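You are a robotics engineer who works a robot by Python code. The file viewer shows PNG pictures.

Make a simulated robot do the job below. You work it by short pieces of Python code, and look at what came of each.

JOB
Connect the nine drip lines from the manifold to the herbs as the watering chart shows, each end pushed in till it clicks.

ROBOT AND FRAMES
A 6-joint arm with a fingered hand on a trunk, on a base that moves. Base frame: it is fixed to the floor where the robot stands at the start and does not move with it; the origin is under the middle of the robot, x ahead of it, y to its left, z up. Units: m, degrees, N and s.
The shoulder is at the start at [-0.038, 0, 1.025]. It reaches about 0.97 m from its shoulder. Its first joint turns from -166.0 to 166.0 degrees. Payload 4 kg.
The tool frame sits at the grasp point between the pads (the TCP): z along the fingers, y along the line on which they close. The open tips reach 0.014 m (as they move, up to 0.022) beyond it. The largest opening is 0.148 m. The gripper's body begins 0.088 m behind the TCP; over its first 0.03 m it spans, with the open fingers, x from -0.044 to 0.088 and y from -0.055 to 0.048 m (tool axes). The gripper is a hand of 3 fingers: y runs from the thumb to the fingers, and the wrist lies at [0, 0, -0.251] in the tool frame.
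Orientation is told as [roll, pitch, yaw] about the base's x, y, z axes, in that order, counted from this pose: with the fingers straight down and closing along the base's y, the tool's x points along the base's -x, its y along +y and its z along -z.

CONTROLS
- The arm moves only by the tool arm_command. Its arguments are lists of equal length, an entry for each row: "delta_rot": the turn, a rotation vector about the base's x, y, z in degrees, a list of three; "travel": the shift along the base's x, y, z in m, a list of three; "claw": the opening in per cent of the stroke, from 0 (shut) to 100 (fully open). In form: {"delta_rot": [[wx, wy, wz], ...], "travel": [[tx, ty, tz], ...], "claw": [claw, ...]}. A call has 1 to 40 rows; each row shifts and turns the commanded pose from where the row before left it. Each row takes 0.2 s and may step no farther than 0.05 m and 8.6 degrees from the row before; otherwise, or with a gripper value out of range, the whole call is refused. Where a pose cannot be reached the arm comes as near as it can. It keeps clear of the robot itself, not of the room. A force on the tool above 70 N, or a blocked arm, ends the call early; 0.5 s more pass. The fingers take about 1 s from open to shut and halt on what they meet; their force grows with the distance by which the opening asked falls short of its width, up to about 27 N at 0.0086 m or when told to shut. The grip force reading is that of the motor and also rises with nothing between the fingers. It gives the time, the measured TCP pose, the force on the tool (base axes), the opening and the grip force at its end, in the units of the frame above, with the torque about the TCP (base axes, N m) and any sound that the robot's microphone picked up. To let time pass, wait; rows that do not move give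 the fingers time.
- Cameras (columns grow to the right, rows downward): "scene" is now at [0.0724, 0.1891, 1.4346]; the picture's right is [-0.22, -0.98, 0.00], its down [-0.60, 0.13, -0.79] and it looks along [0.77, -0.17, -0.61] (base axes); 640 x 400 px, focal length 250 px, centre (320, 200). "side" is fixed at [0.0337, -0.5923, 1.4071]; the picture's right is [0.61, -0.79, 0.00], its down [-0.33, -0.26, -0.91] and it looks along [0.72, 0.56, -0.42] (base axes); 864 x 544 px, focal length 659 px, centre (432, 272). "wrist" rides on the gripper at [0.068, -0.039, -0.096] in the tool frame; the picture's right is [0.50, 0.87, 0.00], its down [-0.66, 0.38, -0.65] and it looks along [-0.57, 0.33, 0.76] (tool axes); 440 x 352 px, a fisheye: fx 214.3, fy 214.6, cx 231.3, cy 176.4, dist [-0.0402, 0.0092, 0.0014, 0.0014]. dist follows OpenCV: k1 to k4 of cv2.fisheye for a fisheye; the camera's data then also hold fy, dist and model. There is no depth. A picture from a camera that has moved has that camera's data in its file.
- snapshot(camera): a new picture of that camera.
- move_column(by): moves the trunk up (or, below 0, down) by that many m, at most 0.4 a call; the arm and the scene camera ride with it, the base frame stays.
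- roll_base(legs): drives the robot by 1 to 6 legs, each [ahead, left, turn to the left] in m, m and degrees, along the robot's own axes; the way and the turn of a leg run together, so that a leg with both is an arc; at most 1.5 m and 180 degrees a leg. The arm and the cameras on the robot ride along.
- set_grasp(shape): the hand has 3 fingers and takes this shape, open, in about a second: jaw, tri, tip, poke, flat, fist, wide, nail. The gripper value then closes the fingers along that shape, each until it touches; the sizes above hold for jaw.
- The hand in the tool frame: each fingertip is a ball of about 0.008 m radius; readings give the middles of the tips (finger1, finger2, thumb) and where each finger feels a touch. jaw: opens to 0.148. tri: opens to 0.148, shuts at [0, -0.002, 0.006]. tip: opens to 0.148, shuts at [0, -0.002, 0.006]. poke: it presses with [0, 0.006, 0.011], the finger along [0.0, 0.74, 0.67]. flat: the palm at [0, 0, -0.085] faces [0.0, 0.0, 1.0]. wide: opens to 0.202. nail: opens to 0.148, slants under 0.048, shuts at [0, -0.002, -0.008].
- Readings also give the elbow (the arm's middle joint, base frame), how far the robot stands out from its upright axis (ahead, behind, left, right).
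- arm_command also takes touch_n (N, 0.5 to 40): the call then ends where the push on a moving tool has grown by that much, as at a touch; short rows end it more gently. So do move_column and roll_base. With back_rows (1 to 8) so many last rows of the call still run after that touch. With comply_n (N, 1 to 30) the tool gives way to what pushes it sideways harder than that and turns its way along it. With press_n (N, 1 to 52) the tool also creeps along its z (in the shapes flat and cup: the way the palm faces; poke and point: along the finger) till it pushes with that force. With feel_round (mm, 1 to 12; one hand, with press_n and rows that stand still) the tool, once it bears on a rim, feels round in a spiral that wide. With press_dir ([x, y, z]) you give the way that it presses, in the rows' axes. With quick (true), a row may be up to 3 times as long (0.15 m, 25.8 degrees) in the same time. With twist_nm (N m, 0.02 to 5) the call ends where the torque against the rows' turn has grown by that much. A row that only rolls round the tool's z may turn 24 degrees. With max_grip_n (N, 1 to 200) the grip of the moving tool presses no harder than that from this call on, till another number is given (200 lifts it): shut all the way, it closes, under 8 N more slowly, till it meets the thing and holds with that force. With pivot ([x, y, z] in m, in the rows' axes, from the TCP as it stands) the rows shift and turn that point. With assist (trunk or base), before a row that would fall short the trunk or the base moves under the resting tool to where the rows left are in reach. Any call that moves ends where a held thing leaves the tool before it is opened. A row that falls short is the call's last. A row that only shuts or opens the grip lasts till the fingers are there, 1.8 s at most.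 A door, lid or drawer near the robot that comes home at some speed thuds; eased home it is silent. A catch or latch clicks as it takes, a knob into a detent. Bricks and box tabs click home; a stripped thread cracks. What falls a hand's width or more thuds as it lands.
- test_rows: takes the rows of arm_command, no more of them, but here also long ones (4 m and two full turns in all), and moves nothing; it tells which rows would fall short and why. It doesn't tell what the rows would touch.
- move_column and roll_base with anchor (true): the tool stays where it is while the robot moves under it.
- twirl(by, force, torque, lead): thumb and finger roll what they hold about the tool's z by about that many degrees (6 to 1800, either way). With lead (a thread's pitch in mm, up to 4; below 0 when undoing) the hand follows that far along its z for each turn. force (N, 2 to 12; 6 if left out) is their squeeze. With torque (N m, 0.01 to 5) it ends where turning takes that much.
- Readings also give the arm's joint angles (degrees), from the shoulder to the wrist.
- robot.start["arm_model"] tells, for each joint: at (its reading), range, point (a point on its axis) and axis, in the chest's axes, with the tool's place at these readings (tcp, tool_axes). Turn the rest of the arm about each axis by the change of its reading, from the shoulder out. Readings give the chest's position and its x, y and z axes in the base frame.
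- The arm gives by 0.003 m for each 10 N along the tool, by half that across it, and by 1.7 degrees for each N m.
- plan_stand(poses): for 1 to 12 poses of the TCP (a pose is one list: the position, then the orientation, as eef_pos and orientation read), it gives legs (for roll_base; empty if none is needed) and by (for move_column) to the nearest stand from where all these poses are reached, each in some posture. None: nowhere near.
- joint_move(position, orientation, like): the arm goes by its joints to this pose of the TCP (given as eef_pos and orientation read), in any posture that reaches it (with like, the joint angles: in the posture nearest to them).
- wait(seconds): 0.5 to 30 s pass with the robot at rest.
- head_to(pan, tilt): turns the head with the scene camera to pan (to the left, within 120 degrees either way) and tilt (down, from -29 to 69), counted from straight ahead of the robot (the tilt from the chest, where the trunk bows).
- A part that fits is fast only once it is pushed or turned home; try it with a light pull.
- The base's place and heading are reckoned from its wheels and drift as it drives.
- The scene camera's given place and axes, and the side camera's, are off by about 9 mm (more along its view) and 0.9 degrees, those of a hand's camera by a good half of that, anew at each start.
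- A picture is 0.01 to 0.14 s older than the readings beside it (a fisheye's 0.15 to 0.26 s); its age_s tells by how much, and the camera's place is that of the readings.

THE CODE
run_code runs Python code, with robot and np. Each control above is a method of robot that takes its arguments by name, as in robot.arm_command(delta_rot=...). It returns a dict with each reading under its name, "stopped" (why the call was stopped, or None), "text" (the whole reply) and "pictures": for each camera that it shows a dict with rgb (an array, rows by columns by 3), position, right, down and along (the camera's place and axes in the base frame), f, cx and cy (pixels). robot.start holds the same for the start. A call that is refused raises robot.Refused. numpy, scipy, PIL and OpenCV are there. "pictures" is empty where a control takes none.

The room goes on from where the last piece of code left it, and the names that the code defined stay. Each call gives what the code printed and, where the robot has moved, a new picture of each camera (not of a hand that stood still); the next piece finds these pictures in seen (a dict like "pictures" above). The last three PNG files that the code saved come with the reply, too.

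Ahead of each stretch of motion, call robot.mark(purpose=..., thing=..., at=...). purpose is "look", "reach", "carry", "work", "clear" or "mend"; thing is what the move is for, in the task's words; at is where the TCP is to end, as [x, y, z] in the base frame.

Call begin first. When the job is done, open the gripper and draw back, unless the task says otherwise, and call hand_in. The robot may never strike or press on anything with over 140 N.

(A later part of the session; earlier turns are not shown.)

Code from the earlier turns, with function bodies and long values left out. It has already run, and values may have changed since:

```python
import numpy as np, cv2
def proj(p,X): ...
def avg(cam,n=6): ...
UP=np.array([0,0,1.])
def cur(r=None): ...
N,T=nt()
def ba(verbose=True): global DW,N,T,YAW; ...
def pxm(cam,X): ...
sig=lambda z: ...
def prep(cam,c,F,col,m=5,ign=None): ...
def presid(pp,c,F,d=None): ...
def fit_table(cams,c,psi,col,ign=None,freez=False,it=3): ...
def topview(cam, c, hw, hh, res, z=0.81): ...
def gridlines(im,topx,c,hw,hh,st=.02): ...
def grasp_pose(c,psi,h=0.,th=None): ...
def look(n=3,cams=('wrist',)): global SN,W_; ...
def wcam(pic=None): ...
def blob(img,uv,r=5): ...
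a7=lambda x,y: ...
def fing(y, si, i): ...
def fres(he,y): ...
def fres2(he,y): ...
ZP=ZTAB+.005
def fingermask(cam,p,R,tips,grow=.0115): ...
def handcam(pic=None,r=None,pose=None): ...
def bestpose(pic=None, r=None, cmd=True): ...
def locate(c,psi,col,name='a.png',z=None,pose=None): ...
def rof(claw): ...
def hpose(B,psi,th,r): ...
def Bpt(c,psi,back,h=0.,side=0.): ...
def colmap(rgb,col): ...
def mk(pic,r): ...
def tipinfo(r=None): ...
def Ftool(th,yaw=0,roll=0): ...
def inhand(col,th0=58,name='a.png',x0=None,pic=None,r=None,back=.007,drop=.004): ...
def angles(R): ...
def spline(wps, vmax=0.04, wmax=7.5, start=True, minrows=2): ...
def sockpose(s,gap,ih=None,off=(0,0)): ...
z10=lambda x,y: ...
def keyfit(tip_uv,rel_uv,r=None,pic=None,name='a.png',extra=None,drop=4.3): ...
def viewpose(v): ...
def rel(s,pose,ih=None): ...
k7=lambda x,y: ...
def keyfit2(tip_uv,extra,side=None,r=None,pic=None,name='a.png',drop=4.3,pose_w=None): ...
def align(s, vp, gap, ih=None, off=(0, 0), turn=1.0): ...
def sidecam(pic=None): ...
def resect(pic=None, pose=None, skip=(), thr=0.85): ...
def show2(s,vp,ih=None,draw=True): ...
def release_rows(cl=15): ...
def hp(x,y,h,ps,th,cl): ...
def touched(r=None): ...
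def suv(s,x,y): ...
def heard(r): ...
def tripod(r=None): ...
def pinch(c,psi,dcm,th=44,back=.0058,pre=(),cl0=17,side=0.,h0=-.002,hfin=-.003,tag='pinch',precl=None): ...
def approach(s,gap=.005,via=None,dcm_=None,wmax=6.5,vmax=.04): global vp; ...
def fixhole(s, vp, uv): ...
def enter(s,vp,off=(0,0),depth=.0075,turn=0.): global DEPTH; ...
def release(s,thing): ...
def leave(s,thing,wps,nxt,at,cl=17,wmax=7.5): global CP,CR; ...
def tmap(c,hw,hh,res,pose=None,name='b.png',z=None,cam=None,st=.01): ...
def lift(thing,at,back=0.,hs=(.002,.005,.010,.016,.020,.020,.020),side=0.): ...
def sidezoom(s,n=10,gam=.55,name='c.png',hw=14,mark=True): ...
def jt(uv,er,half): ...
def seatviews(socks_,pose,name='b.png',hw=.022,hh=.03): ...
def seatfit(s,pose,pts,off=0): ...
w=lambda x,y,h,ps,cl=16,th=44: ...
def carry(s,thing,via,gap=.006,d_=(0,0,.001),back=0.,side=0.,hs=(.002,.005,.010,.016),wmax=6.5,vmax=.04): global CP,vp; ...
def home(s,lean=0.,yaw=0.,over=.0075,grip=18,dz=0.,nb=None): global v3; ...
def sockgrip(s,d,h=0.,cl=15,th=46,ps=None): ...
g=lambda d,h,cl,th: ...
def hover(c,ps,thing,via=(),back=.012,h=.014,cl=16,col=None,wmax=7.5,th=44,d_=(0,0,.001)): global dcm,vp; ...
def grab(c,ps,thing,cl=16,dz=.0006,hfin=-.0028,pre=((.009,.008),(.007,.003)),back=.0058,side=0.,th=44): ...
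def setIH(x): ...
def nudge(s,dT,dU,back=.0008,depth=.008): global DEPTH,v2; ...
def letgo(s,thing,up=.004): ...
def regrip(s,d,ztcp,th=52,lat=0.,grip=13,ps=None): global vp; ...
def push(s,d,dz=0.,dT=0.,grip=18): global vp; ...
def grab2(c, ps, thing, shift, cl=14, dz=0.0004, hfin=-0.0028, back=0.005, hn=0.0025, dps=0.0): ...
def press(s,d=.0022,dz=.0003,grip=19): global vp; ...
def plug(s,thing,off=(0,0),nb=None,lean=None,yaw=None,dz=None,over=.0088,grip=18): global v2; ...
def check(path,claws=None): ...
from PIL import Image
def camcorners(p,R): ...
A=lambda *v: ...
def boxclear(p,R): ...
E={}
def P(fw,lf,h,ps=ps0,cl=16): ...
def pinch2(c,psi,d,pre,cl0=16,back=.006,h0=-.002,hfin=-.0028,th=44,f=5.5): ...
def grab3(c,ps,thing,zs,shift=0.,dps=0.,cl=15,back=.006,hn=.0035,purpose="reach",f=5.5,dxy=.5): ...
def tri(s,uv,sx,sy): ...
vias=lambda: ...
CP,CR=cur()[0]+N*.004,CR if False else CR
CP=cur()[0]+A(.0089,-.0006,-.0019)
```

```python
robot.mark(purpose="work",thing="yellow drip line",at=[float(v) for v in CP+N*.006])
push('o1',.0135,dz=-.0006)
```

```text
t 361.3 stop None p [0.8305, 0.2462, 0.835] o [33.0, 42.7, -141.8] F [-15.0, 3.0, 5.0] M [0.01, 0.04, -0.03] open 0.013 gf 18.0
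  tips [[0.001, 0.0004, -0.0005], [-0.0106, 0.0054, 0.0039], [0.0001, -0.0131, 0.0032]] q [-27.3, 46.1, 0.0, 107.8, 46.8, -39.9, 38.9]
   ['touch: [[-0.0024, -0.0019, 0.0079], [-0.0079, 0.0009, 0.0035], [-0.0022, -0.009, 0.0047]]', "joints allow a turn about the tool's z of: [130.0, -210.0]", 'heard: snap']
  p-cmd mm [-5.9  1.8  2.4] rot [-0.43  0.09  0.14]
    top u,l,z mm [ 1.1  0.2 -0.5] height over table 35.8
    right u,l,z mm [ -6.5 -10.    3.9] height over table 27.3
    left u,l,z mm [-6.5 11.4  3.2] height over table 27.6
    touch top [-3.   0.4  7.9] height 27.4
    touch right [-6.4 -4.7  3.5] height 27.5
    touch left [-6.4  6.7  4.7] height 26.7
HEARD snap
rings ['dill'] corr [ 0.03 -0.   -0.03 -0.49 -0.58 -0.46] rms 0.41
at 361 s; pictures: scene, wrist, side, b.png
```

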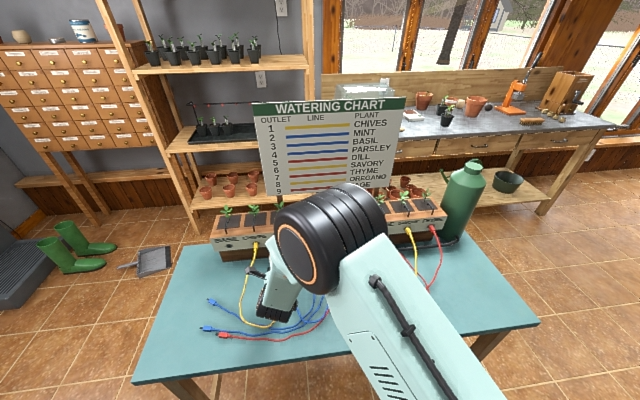

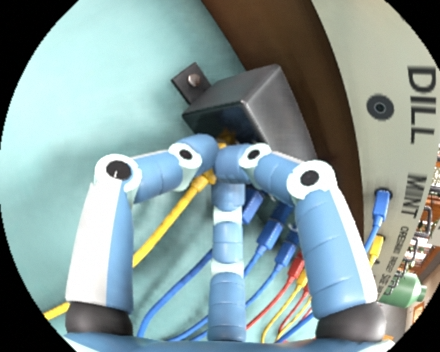

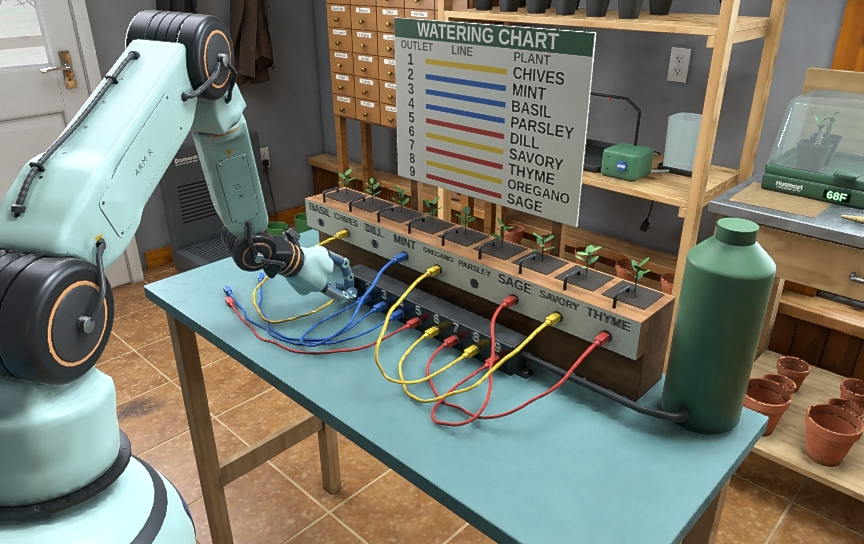

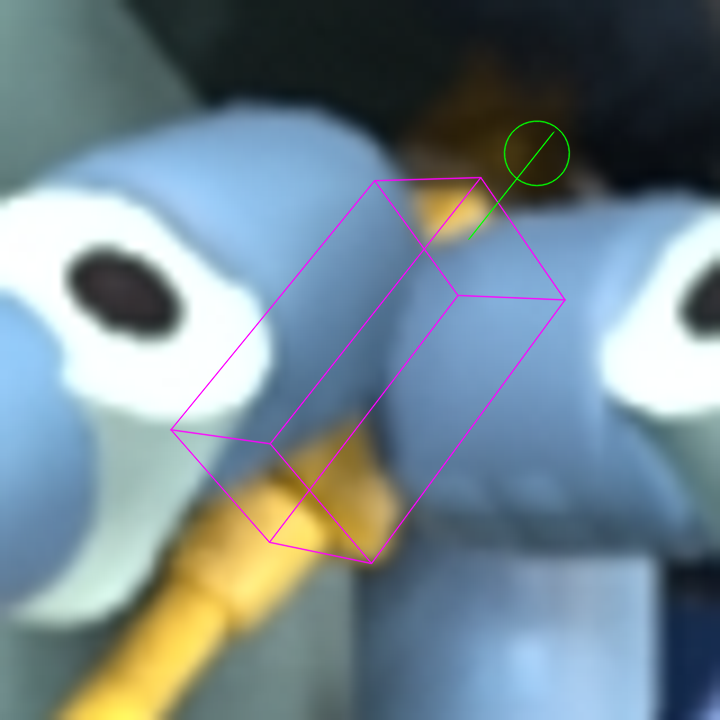

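```python
ps_=avg('side',6); pc=avg('scene',6); cs=sidecam(ps_)
Image.fromarray(ps_['rgb'].astype(np.uint8)).crop((200,220,400,370)).resize((1600,1200),Image.BICUBIC).save('a.png')
Image.fromarray(pc['rgb'].astype(np.uint8)).crop((180,230,340,350)).resize((1600,1200),Image.BICUBIC).save('b.png')
for k,p,a_,col in (('B2L',(.79,.46),50,'B'),('B1L',(.708,.465),74,'B'),('R1L',(.684,.421),72,'R')):
    E[k]=fit_table([cs],A(*p,ZP),a_,col); print(k,E[k])
print([ (k,np.round(proj(pc,v),1)) for k,v in (('chives',DW['chives']),('basil',DW['basil']),('R1L',E['R1L'][0]),('B2L',E['B2L'][0]))])
```

```text
B2L (array([0.7921, 0.4634, 0.8053]), np.float64(45.283684516433425), 0.18502650147886004)
B1L (array([0.7096, 0.4636, 0.8053]), np.float64(69.79183081037868), 0.10950533718990256)
R1L (array([0.6826, 0.4216, 0.8053]), np.float64(70.74455249839842), 0.15518115809018024)
[('chives', array([257.6, 243.6])), ('basil', array([231. , 245.9])), ('R1L', array([224.5, 333.3])), ('B2L', array([213.4, 300.3]))]
at 361 s; pictures: a.png, b.png
```

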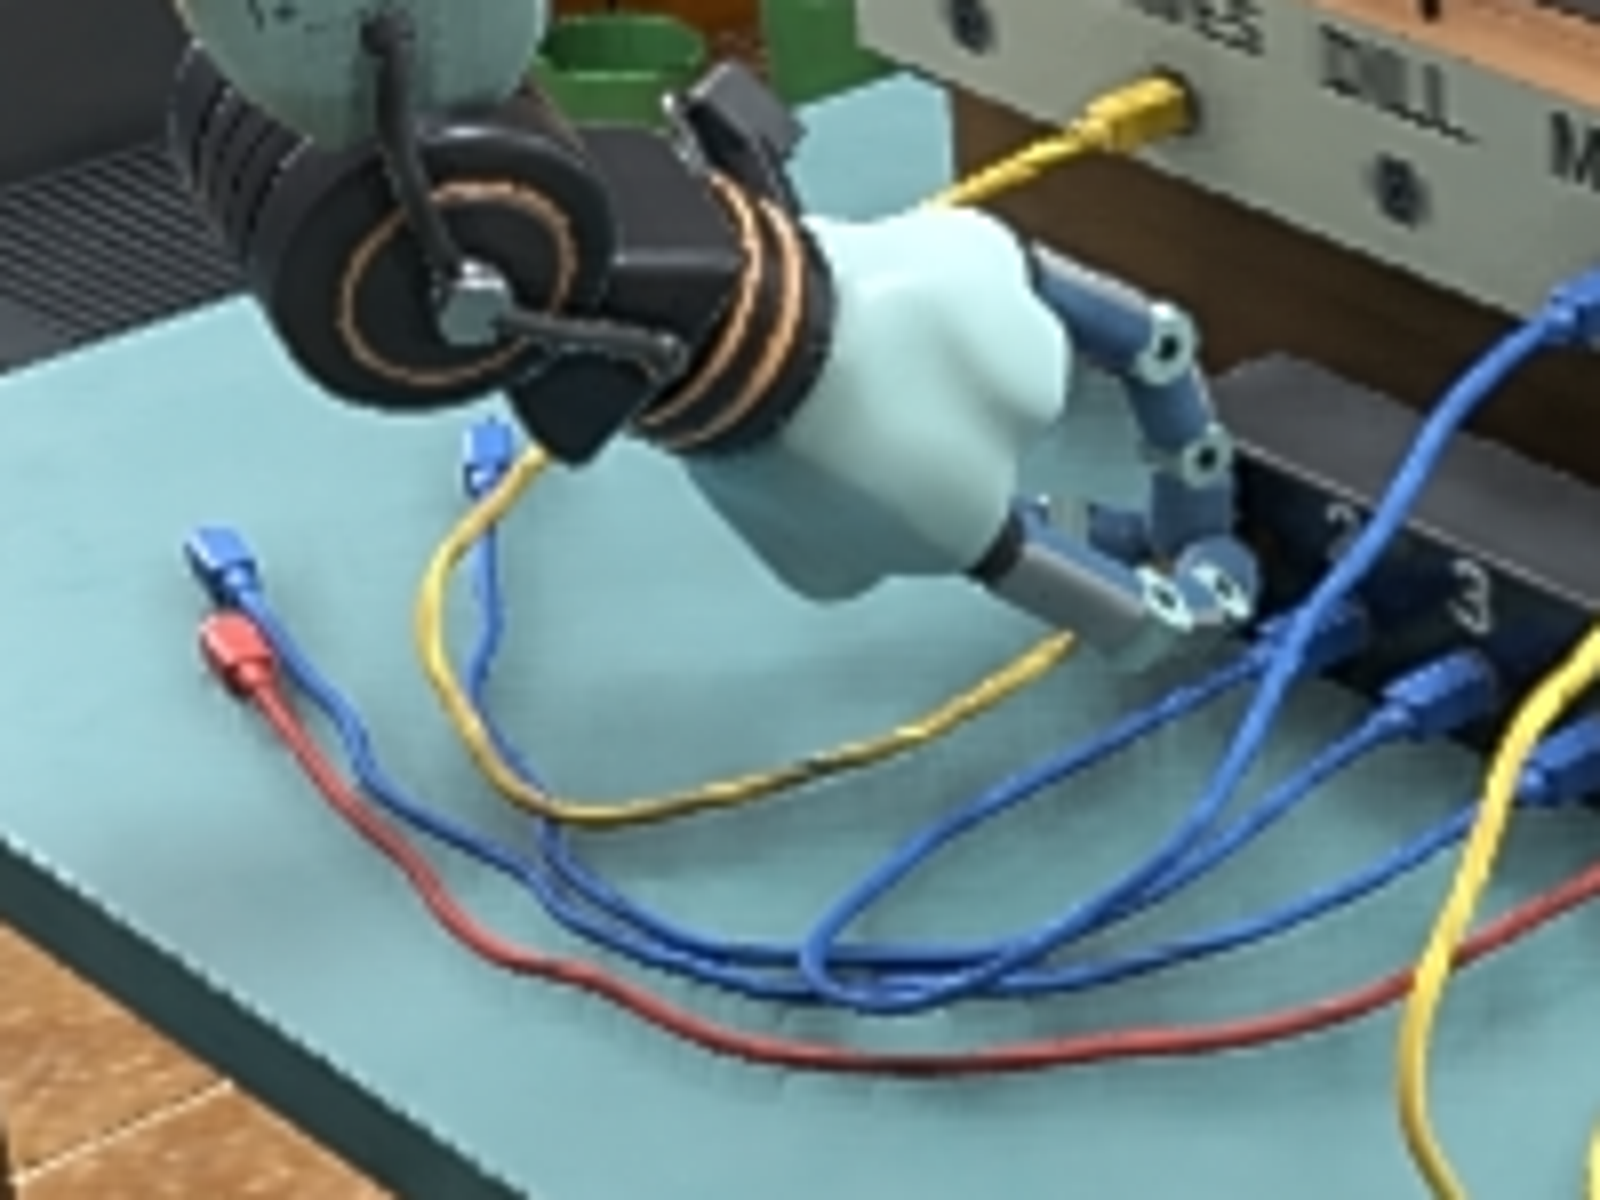

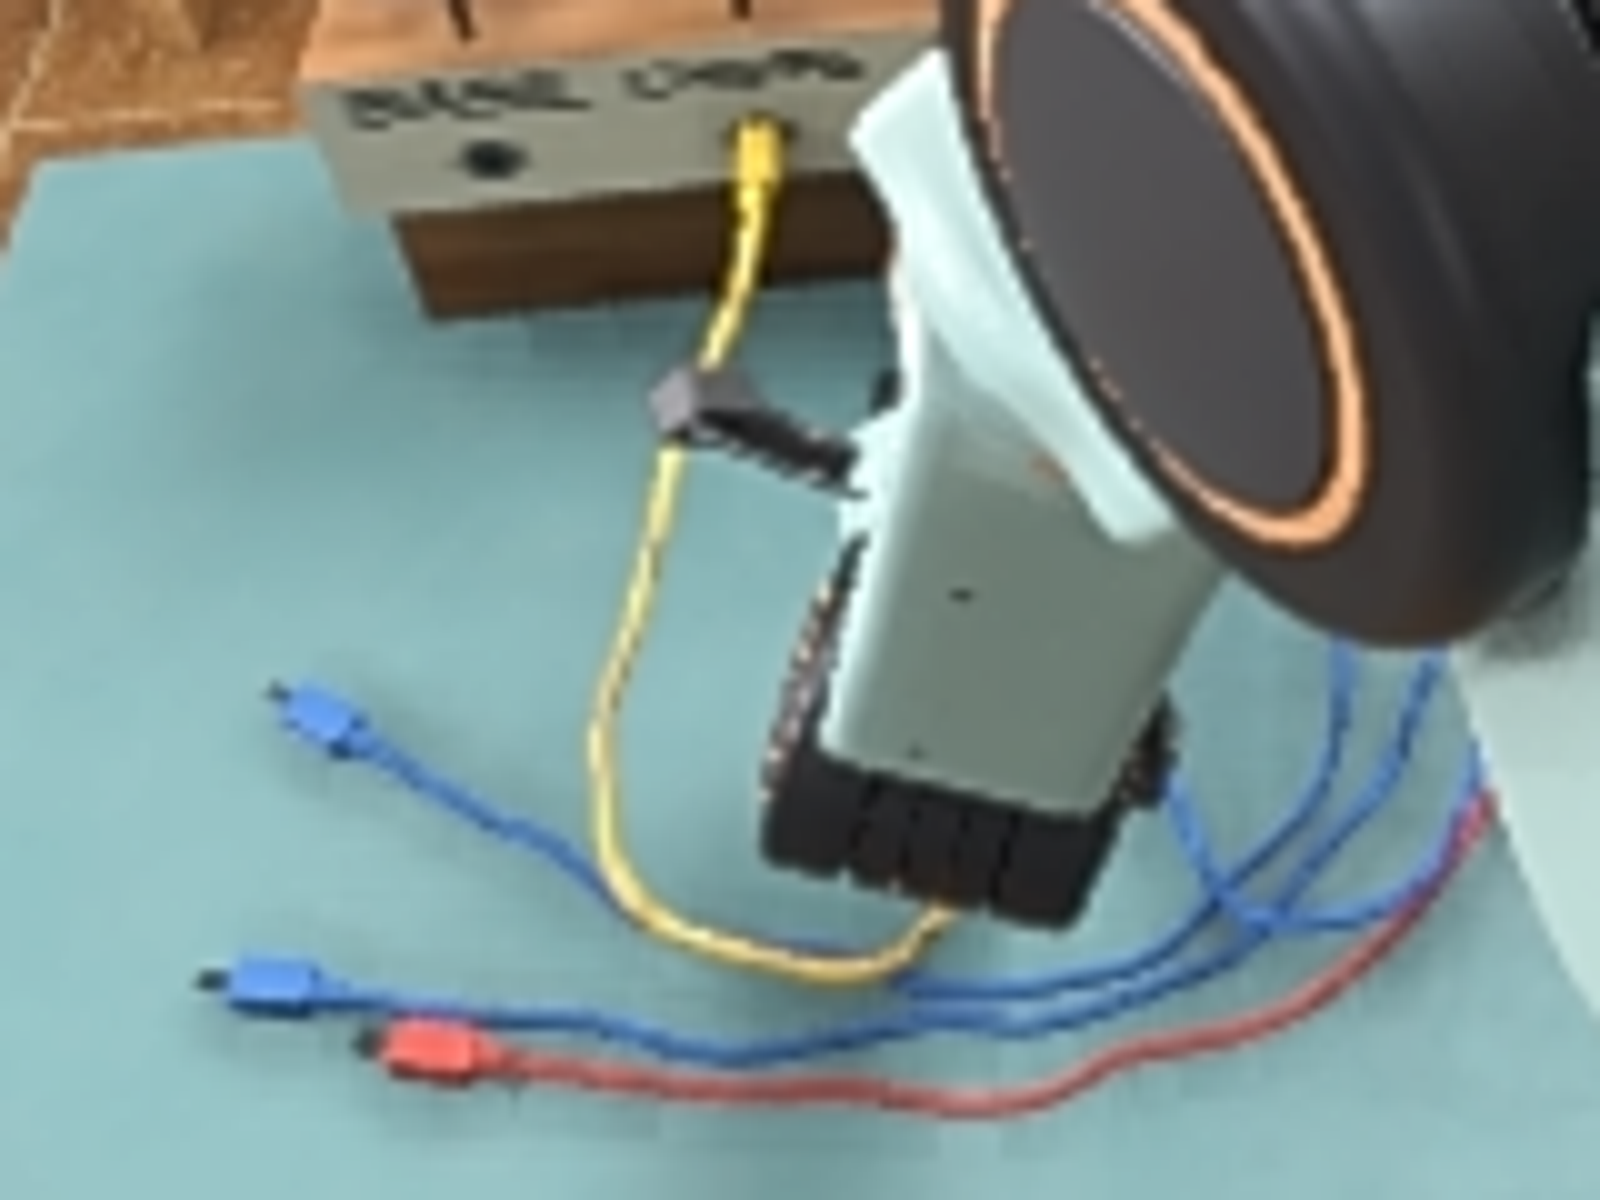

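```python
cB=E['B1L'][0]+A(.0015,.004,0); pB=72.
vias=lambda: [(A(.785,.256,.885),2,49),(A(.74,.335,.925),32,48),(A(.706,.435,.875),65,45)]
hv=hpose(Bpt(cB,pB,.012,.014),pB,44,rof(16))[0]
try:
    check(spline([(CP-N*.018+UP*.014,-5,52)]+vias()+[(hv,pB,44)])); good=True
except AssertionError as e: good=False; print(e)
if good:
    letgo('o1',"yellow drip line")
    c,ps=hover(cB,pB,"blue drip line",via=vias(),col='B')
```

```text
15 rows: every row is in reach
  qmin [-29.  28.   0. 102. -72. -40.  39.] qmax [-27.  46.   0. 123.  47. -24.  94.] max step [ 1.  5.  0.  5. 13.  4.  7.]
released None [0.0, -0.2, 0.5] False
14 rows: every row is in reach
  qmin [-29.  27.   0. 103. -71. -41.  39.] qmax [-28.  45.   0. 124.  47. -24.  93.] max step [ 0.  4.  0.  5. 13.  3.  7.]
t 365.9 stop None p [0.7081, 0.4596, 0.836] o [25.9, 36.8, -69.3] F [0.7, 0.1, 0.2] M [-0.03, 0.01, -0.04] open 0.0231 gf 0.1
  tips [[0.0169, 0.0101, 0.0055], [-0.017, 0.0095, 0.0063], [-0.0004, -0.0194, 0.0061]] q [-29.5, 44.7, 0.0, 102.8, -70.4, -26.0, 92.5]
   ['mean force: [-0.11, -0.07, 0.16]', "joints allow a turn about the tool's z of: [80.0, -260.0]"]
  p-cmd mm [-0.2  0.6 -0.1] rot [-0.14 -0.16 -0.13]
rings [] corr [0. 0. 0. 0. 0. 0.] rms 0.0
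plug [0.71   0.4684 0.8053] 73.0 err 0.095 cmd-pose mm [ 0.7 -0.2 -0.3]
at 366 s; pictures: scene, wrist, side, a.png, b.png
```

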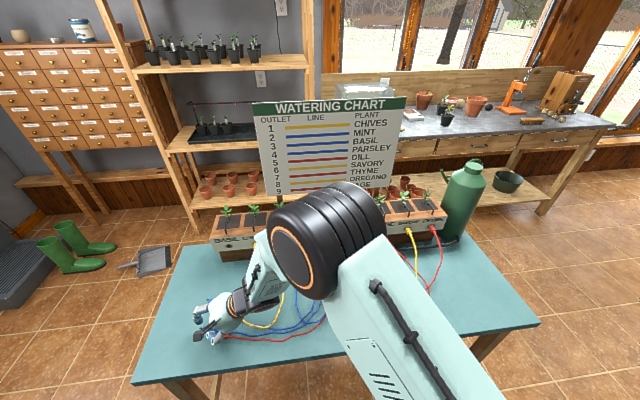

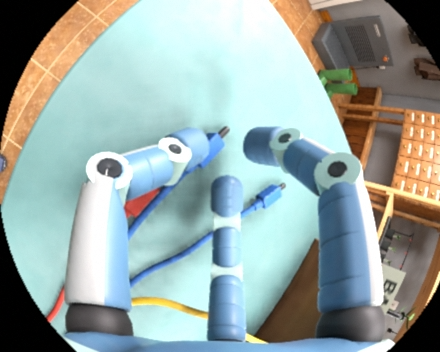

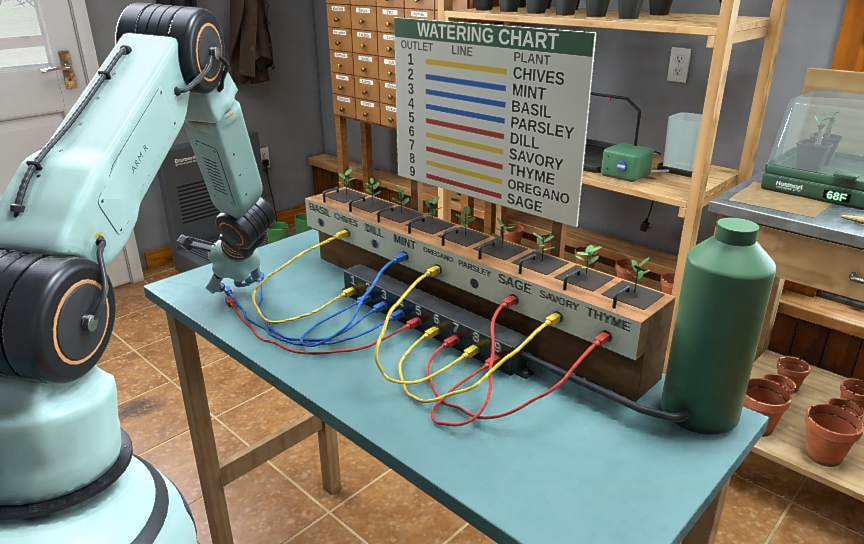

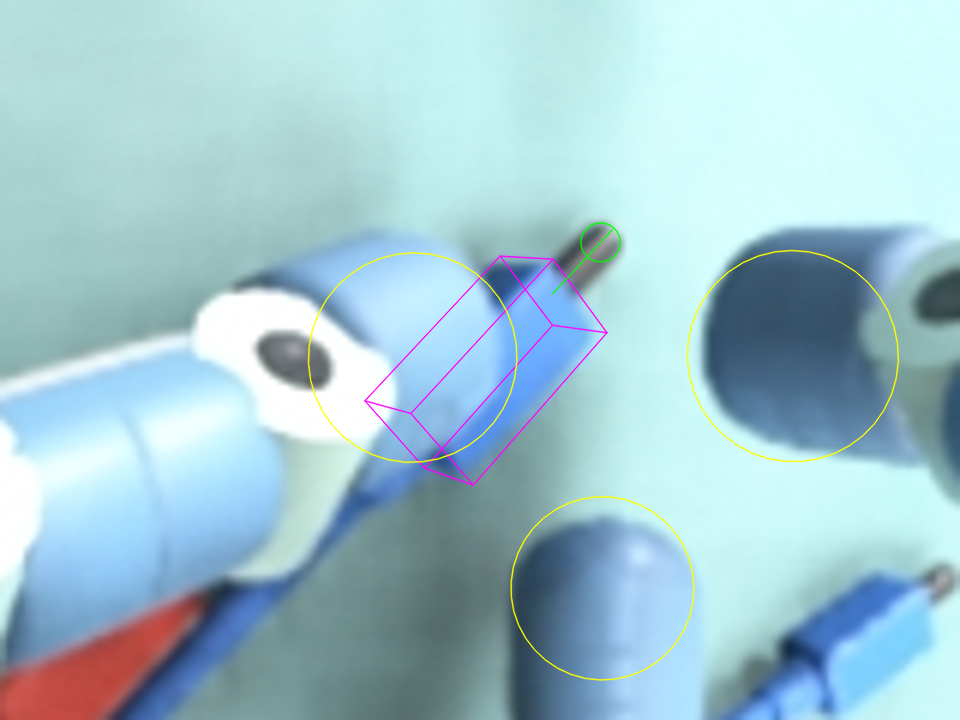

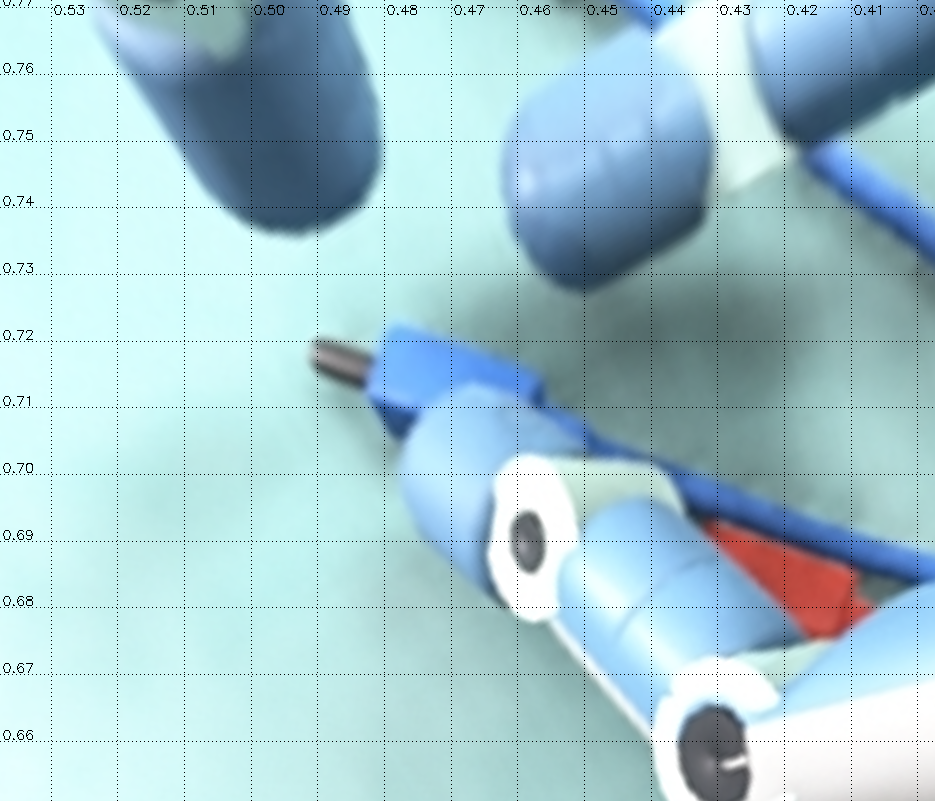

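```python
grab3(c,71.8,"blue drip line",-.0001,cl=15,back=.006,f=7)
```

```text
t 369.0 stop None p [0.7085, 0.4641, 0.8184] o [26.0, 37.1, -69.3] F [-0.7, 0.8, 2.2] M [0.03, 0.06, 0.01] open 0.0164 gf 6.8
  tips [[0.0052, 0.0024, 0.0011], [-0.0111, 0.008, 0.0033], [0.0001, -0.0131, 0.0062]] q [-29.8, 47.4, 0.0, 101.3, -67.7, -26.3, 89.9]
   ['mean force: [-0.89, 0.28, 3.0]', 'touch: [-, [-0.0082, 0.0024, 0.0044], [-0.0034, -0.0099, 0.0077]]', "joints allow a turn about the tool's z of: [80.0, -260.0]"]
  p-cmd mm [-0.5 -0.1  1.5] rot [ 0.17 -0.13  0.01]
    top u,l,z mm [5.7 0.5 1.1] height over table 21.3
    right u,l,z mm [ -5.6 -12.5   3.3] height over table 11.8
    left u,l,z mm [-6.5 11.4  6.2] height over table 9.1
    touch right [-5.9 -6.2  4.4] height 10.8
    touch left [-7.9  6.9  7.7] height 7.1
True
at 369 s; pictures: scene, wrist, side, a.png
```

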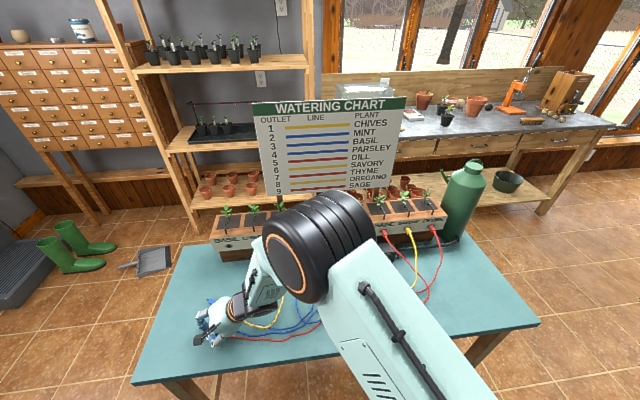

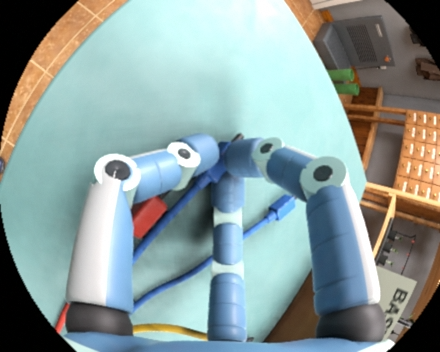

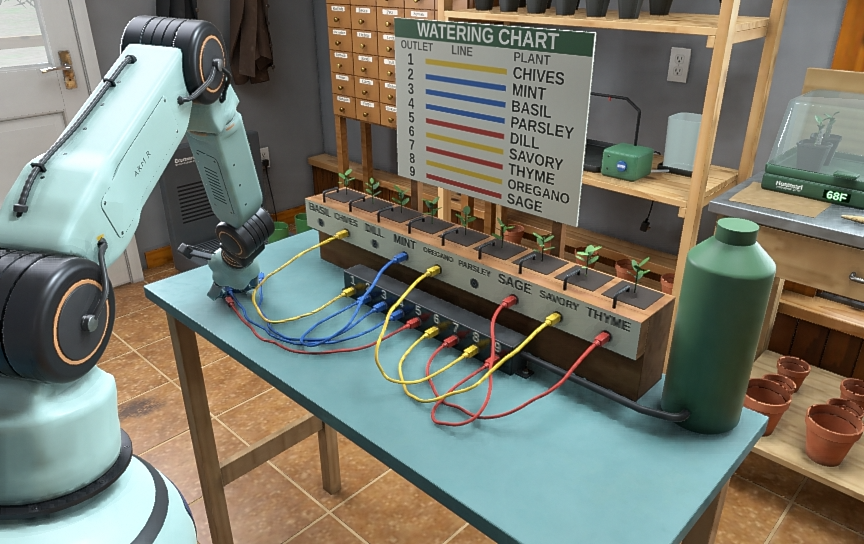

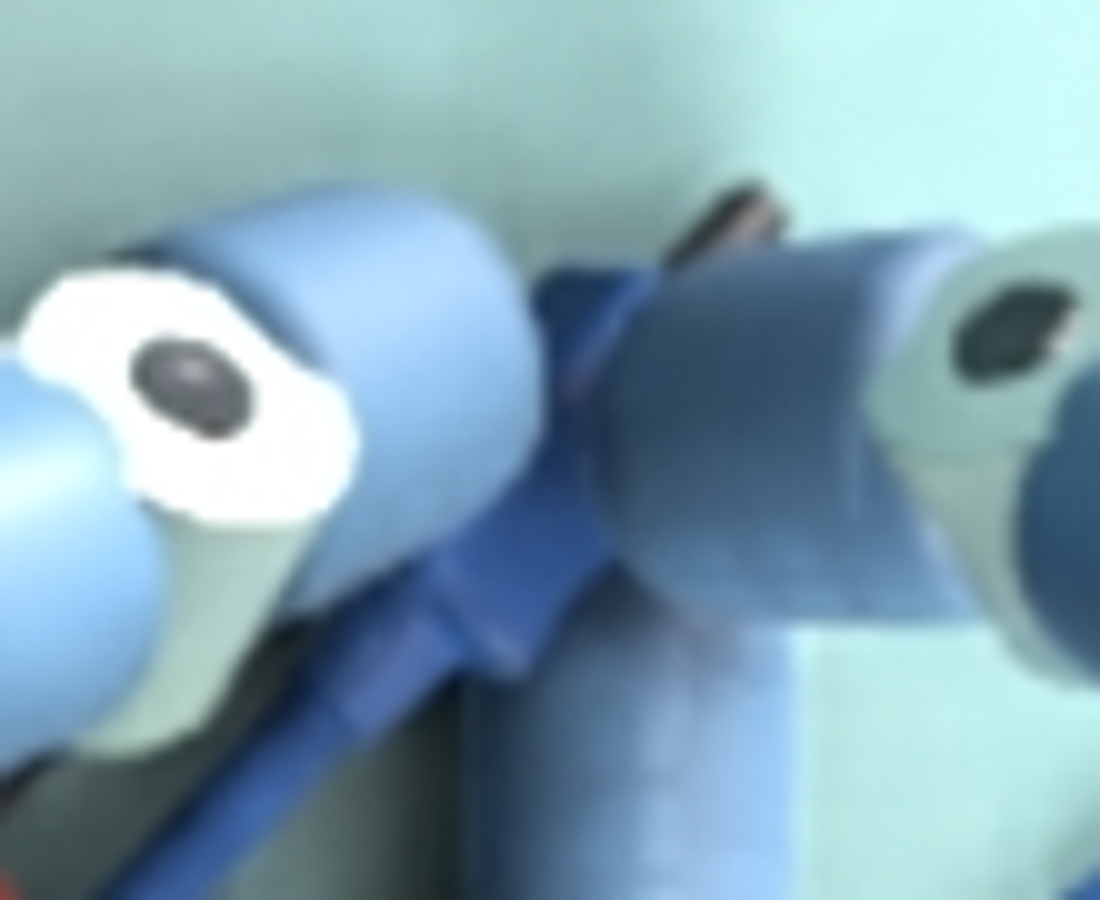

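```python
IH=keyfit2(z10(752,216),[((1,1,1),z10(660,275)),((1,1,-1),z10(552,278)),((-1,-1,1),z10(518,668)),((-1,1,1),z10(430,568))],name='c.png',drop=5.)
x=IH['x'].copy(); IH=setIH([42,x[1]*.6,0,x[3]+.3,-1,-5.])
def trial(s,via,gap=.006):
    pg,ps,th=sockpose(s,gap)
    try: check(spline([(CP+UP*.02,*angles(CR))]+via(pg,ps,th)+[(pg-N*.01,ps,th),(pg,ps,th)],wmax=6.5,vmax=.034)); print('ok')
    except AssertionError: print('no')
V1=lambda pg,ps,th:[(A(.695,.43,.885),66,44),(A(.665,.31,.935),48,44),(A(.69,.13,.955),18,44),(A(.765,-.012,.948),-2,44),(pg-N*.04+UP*.01,ps,th+1)]
trial('pars',V1)
```

```text
in hand: th,yaw,roll,fwd,left,up [43.5  3.  -0.8  5.4 -0.8 -4.7] sd [1.5 1.1 3.6 0.4 0.4 0.8] res [-0.7  0.4  0.2 -0.1  1.5 -1.5  0.8  0.7 -0.9 -0.4 -0.3  0.6 -0.1 -0.3 -0.1  0.2] tip u,l,z [11.3  0.1 27.6]
22 rows: every row is in reach
  qmin [-30.  11.   0. 101. -72. -26.  58.] qmax [  8.  47.   0. 142.   4. -13.  95.] max step [ 4.  5.  0.  6. 15.  3.  9.]
ok
at 369 s; pictures: scene, wrist, side, c.png
```

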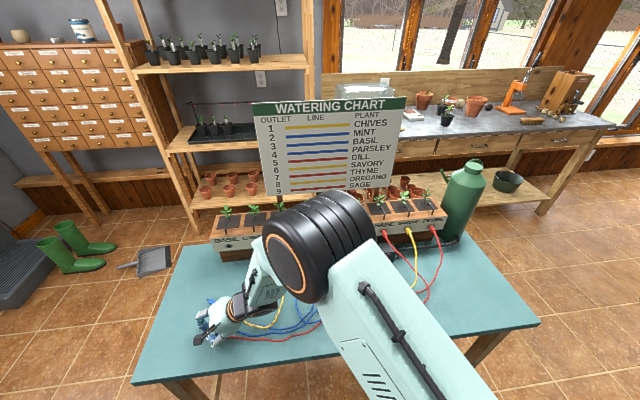

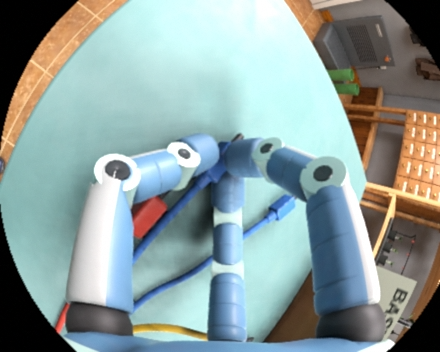

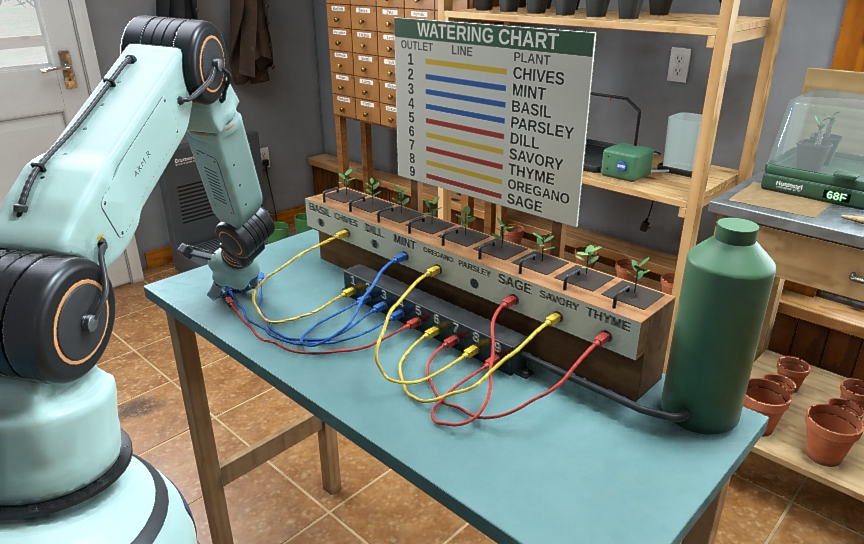

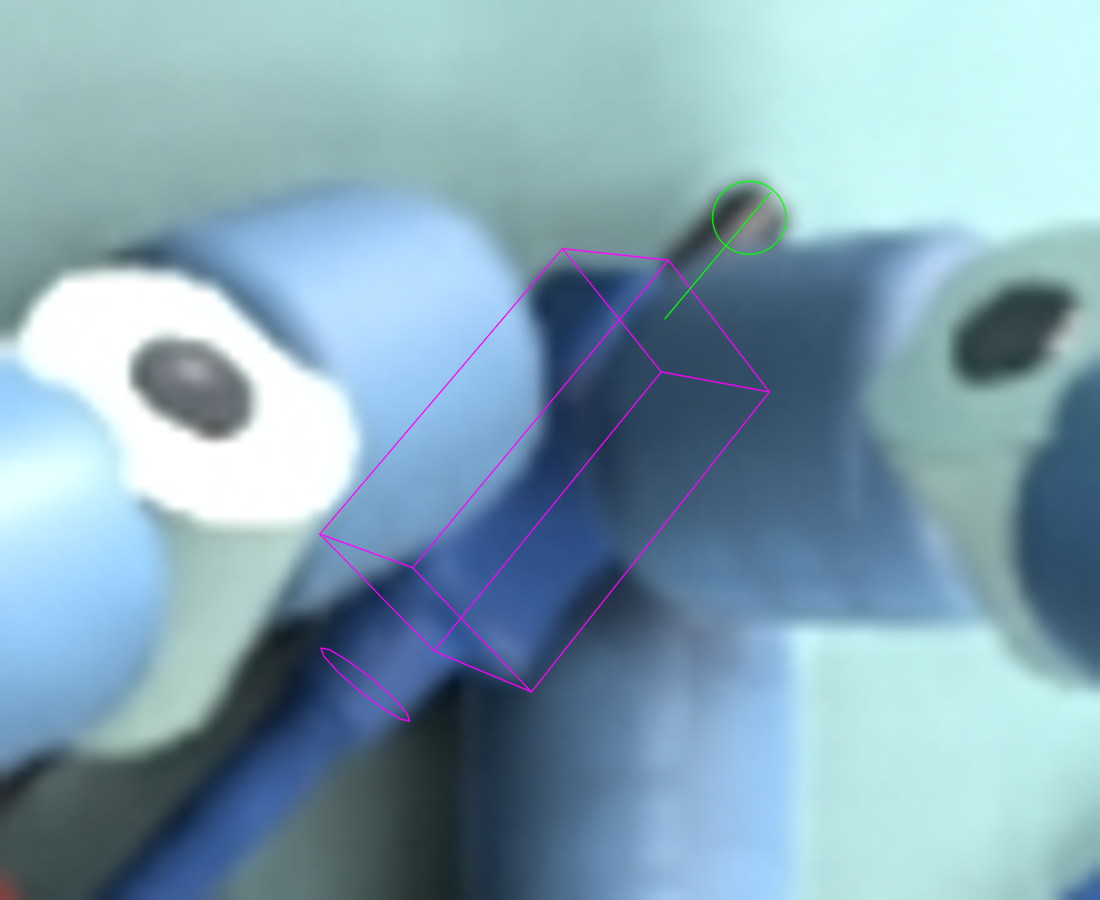

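```python
carry('pars',"blue drip line",V1,back=.003,d_=(0,-.0003,.0003),vmax=.034,hs=(.002,.005,.009,.015,.022))
```

```text
26 rows: every row is in reach
  qmin [-30.  11.   0. 101. -71. -26.  59.] qmax [  8.  47.   0. 142.   4. -13.  94.] max step [ 4.  5.  0.  6. 15.  3.  9.]
t 374.7 stop None p [0.8389, -0.0189, 0.9203] o [24.7, 35.2, -149.3] F [0.6, -0.6, 0.5] M [0.02, -0.02, 0.01] open 0.0155 gf 7.1
  tips [[0.0052, 0.0024, 0.0011], [-0.0121, 0.0055, 0.0042], [0.0, -0.0131, 0.0056]] q [5.2, 28.1, 0.0, 115.0, 6.0, -13.5, 56.3]
   ['mean force: [0.01, 0.11, -0.08]', 'touch: [-, [-0.0089, 0.0007, 0.0043], [-0.0027, -0.0095, 0.0057]]', "joints allow a turn about the tool's z of: [110.0, -230.0]"]
  p-cmd mm [0.5 1.1 0.6] rot [-0.43 -0.01 -0.25]
    top u,l,z mm [5.7 0.5 1.1] height over table 123.0
    right u,l,z mm [ -7.7 -10.8   4.2] height over table 111.8
    left u,l,z mm [-6.6 11.3  5.6] height over table 111.4
    touch right [-7.4 -5.1  4.3] height 111.9
    touch left [-7.1  6.9  5.7] height 111.0
rings ['pars'] corr [ 0.    0.03 -0.   -2.18 -0.05 -0.78] rms 1.04
pars tip: gap 8.4 right 0.2 up 0.4 mm; axis right 0.2 up 0.0 deg
wrist origin (185, 95) x10; side origin (np.int64(443), np.int64(262)) x20 from column 900
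at 375 s; pictures: scene, wrist, side, b.png, a.png, c.png
```

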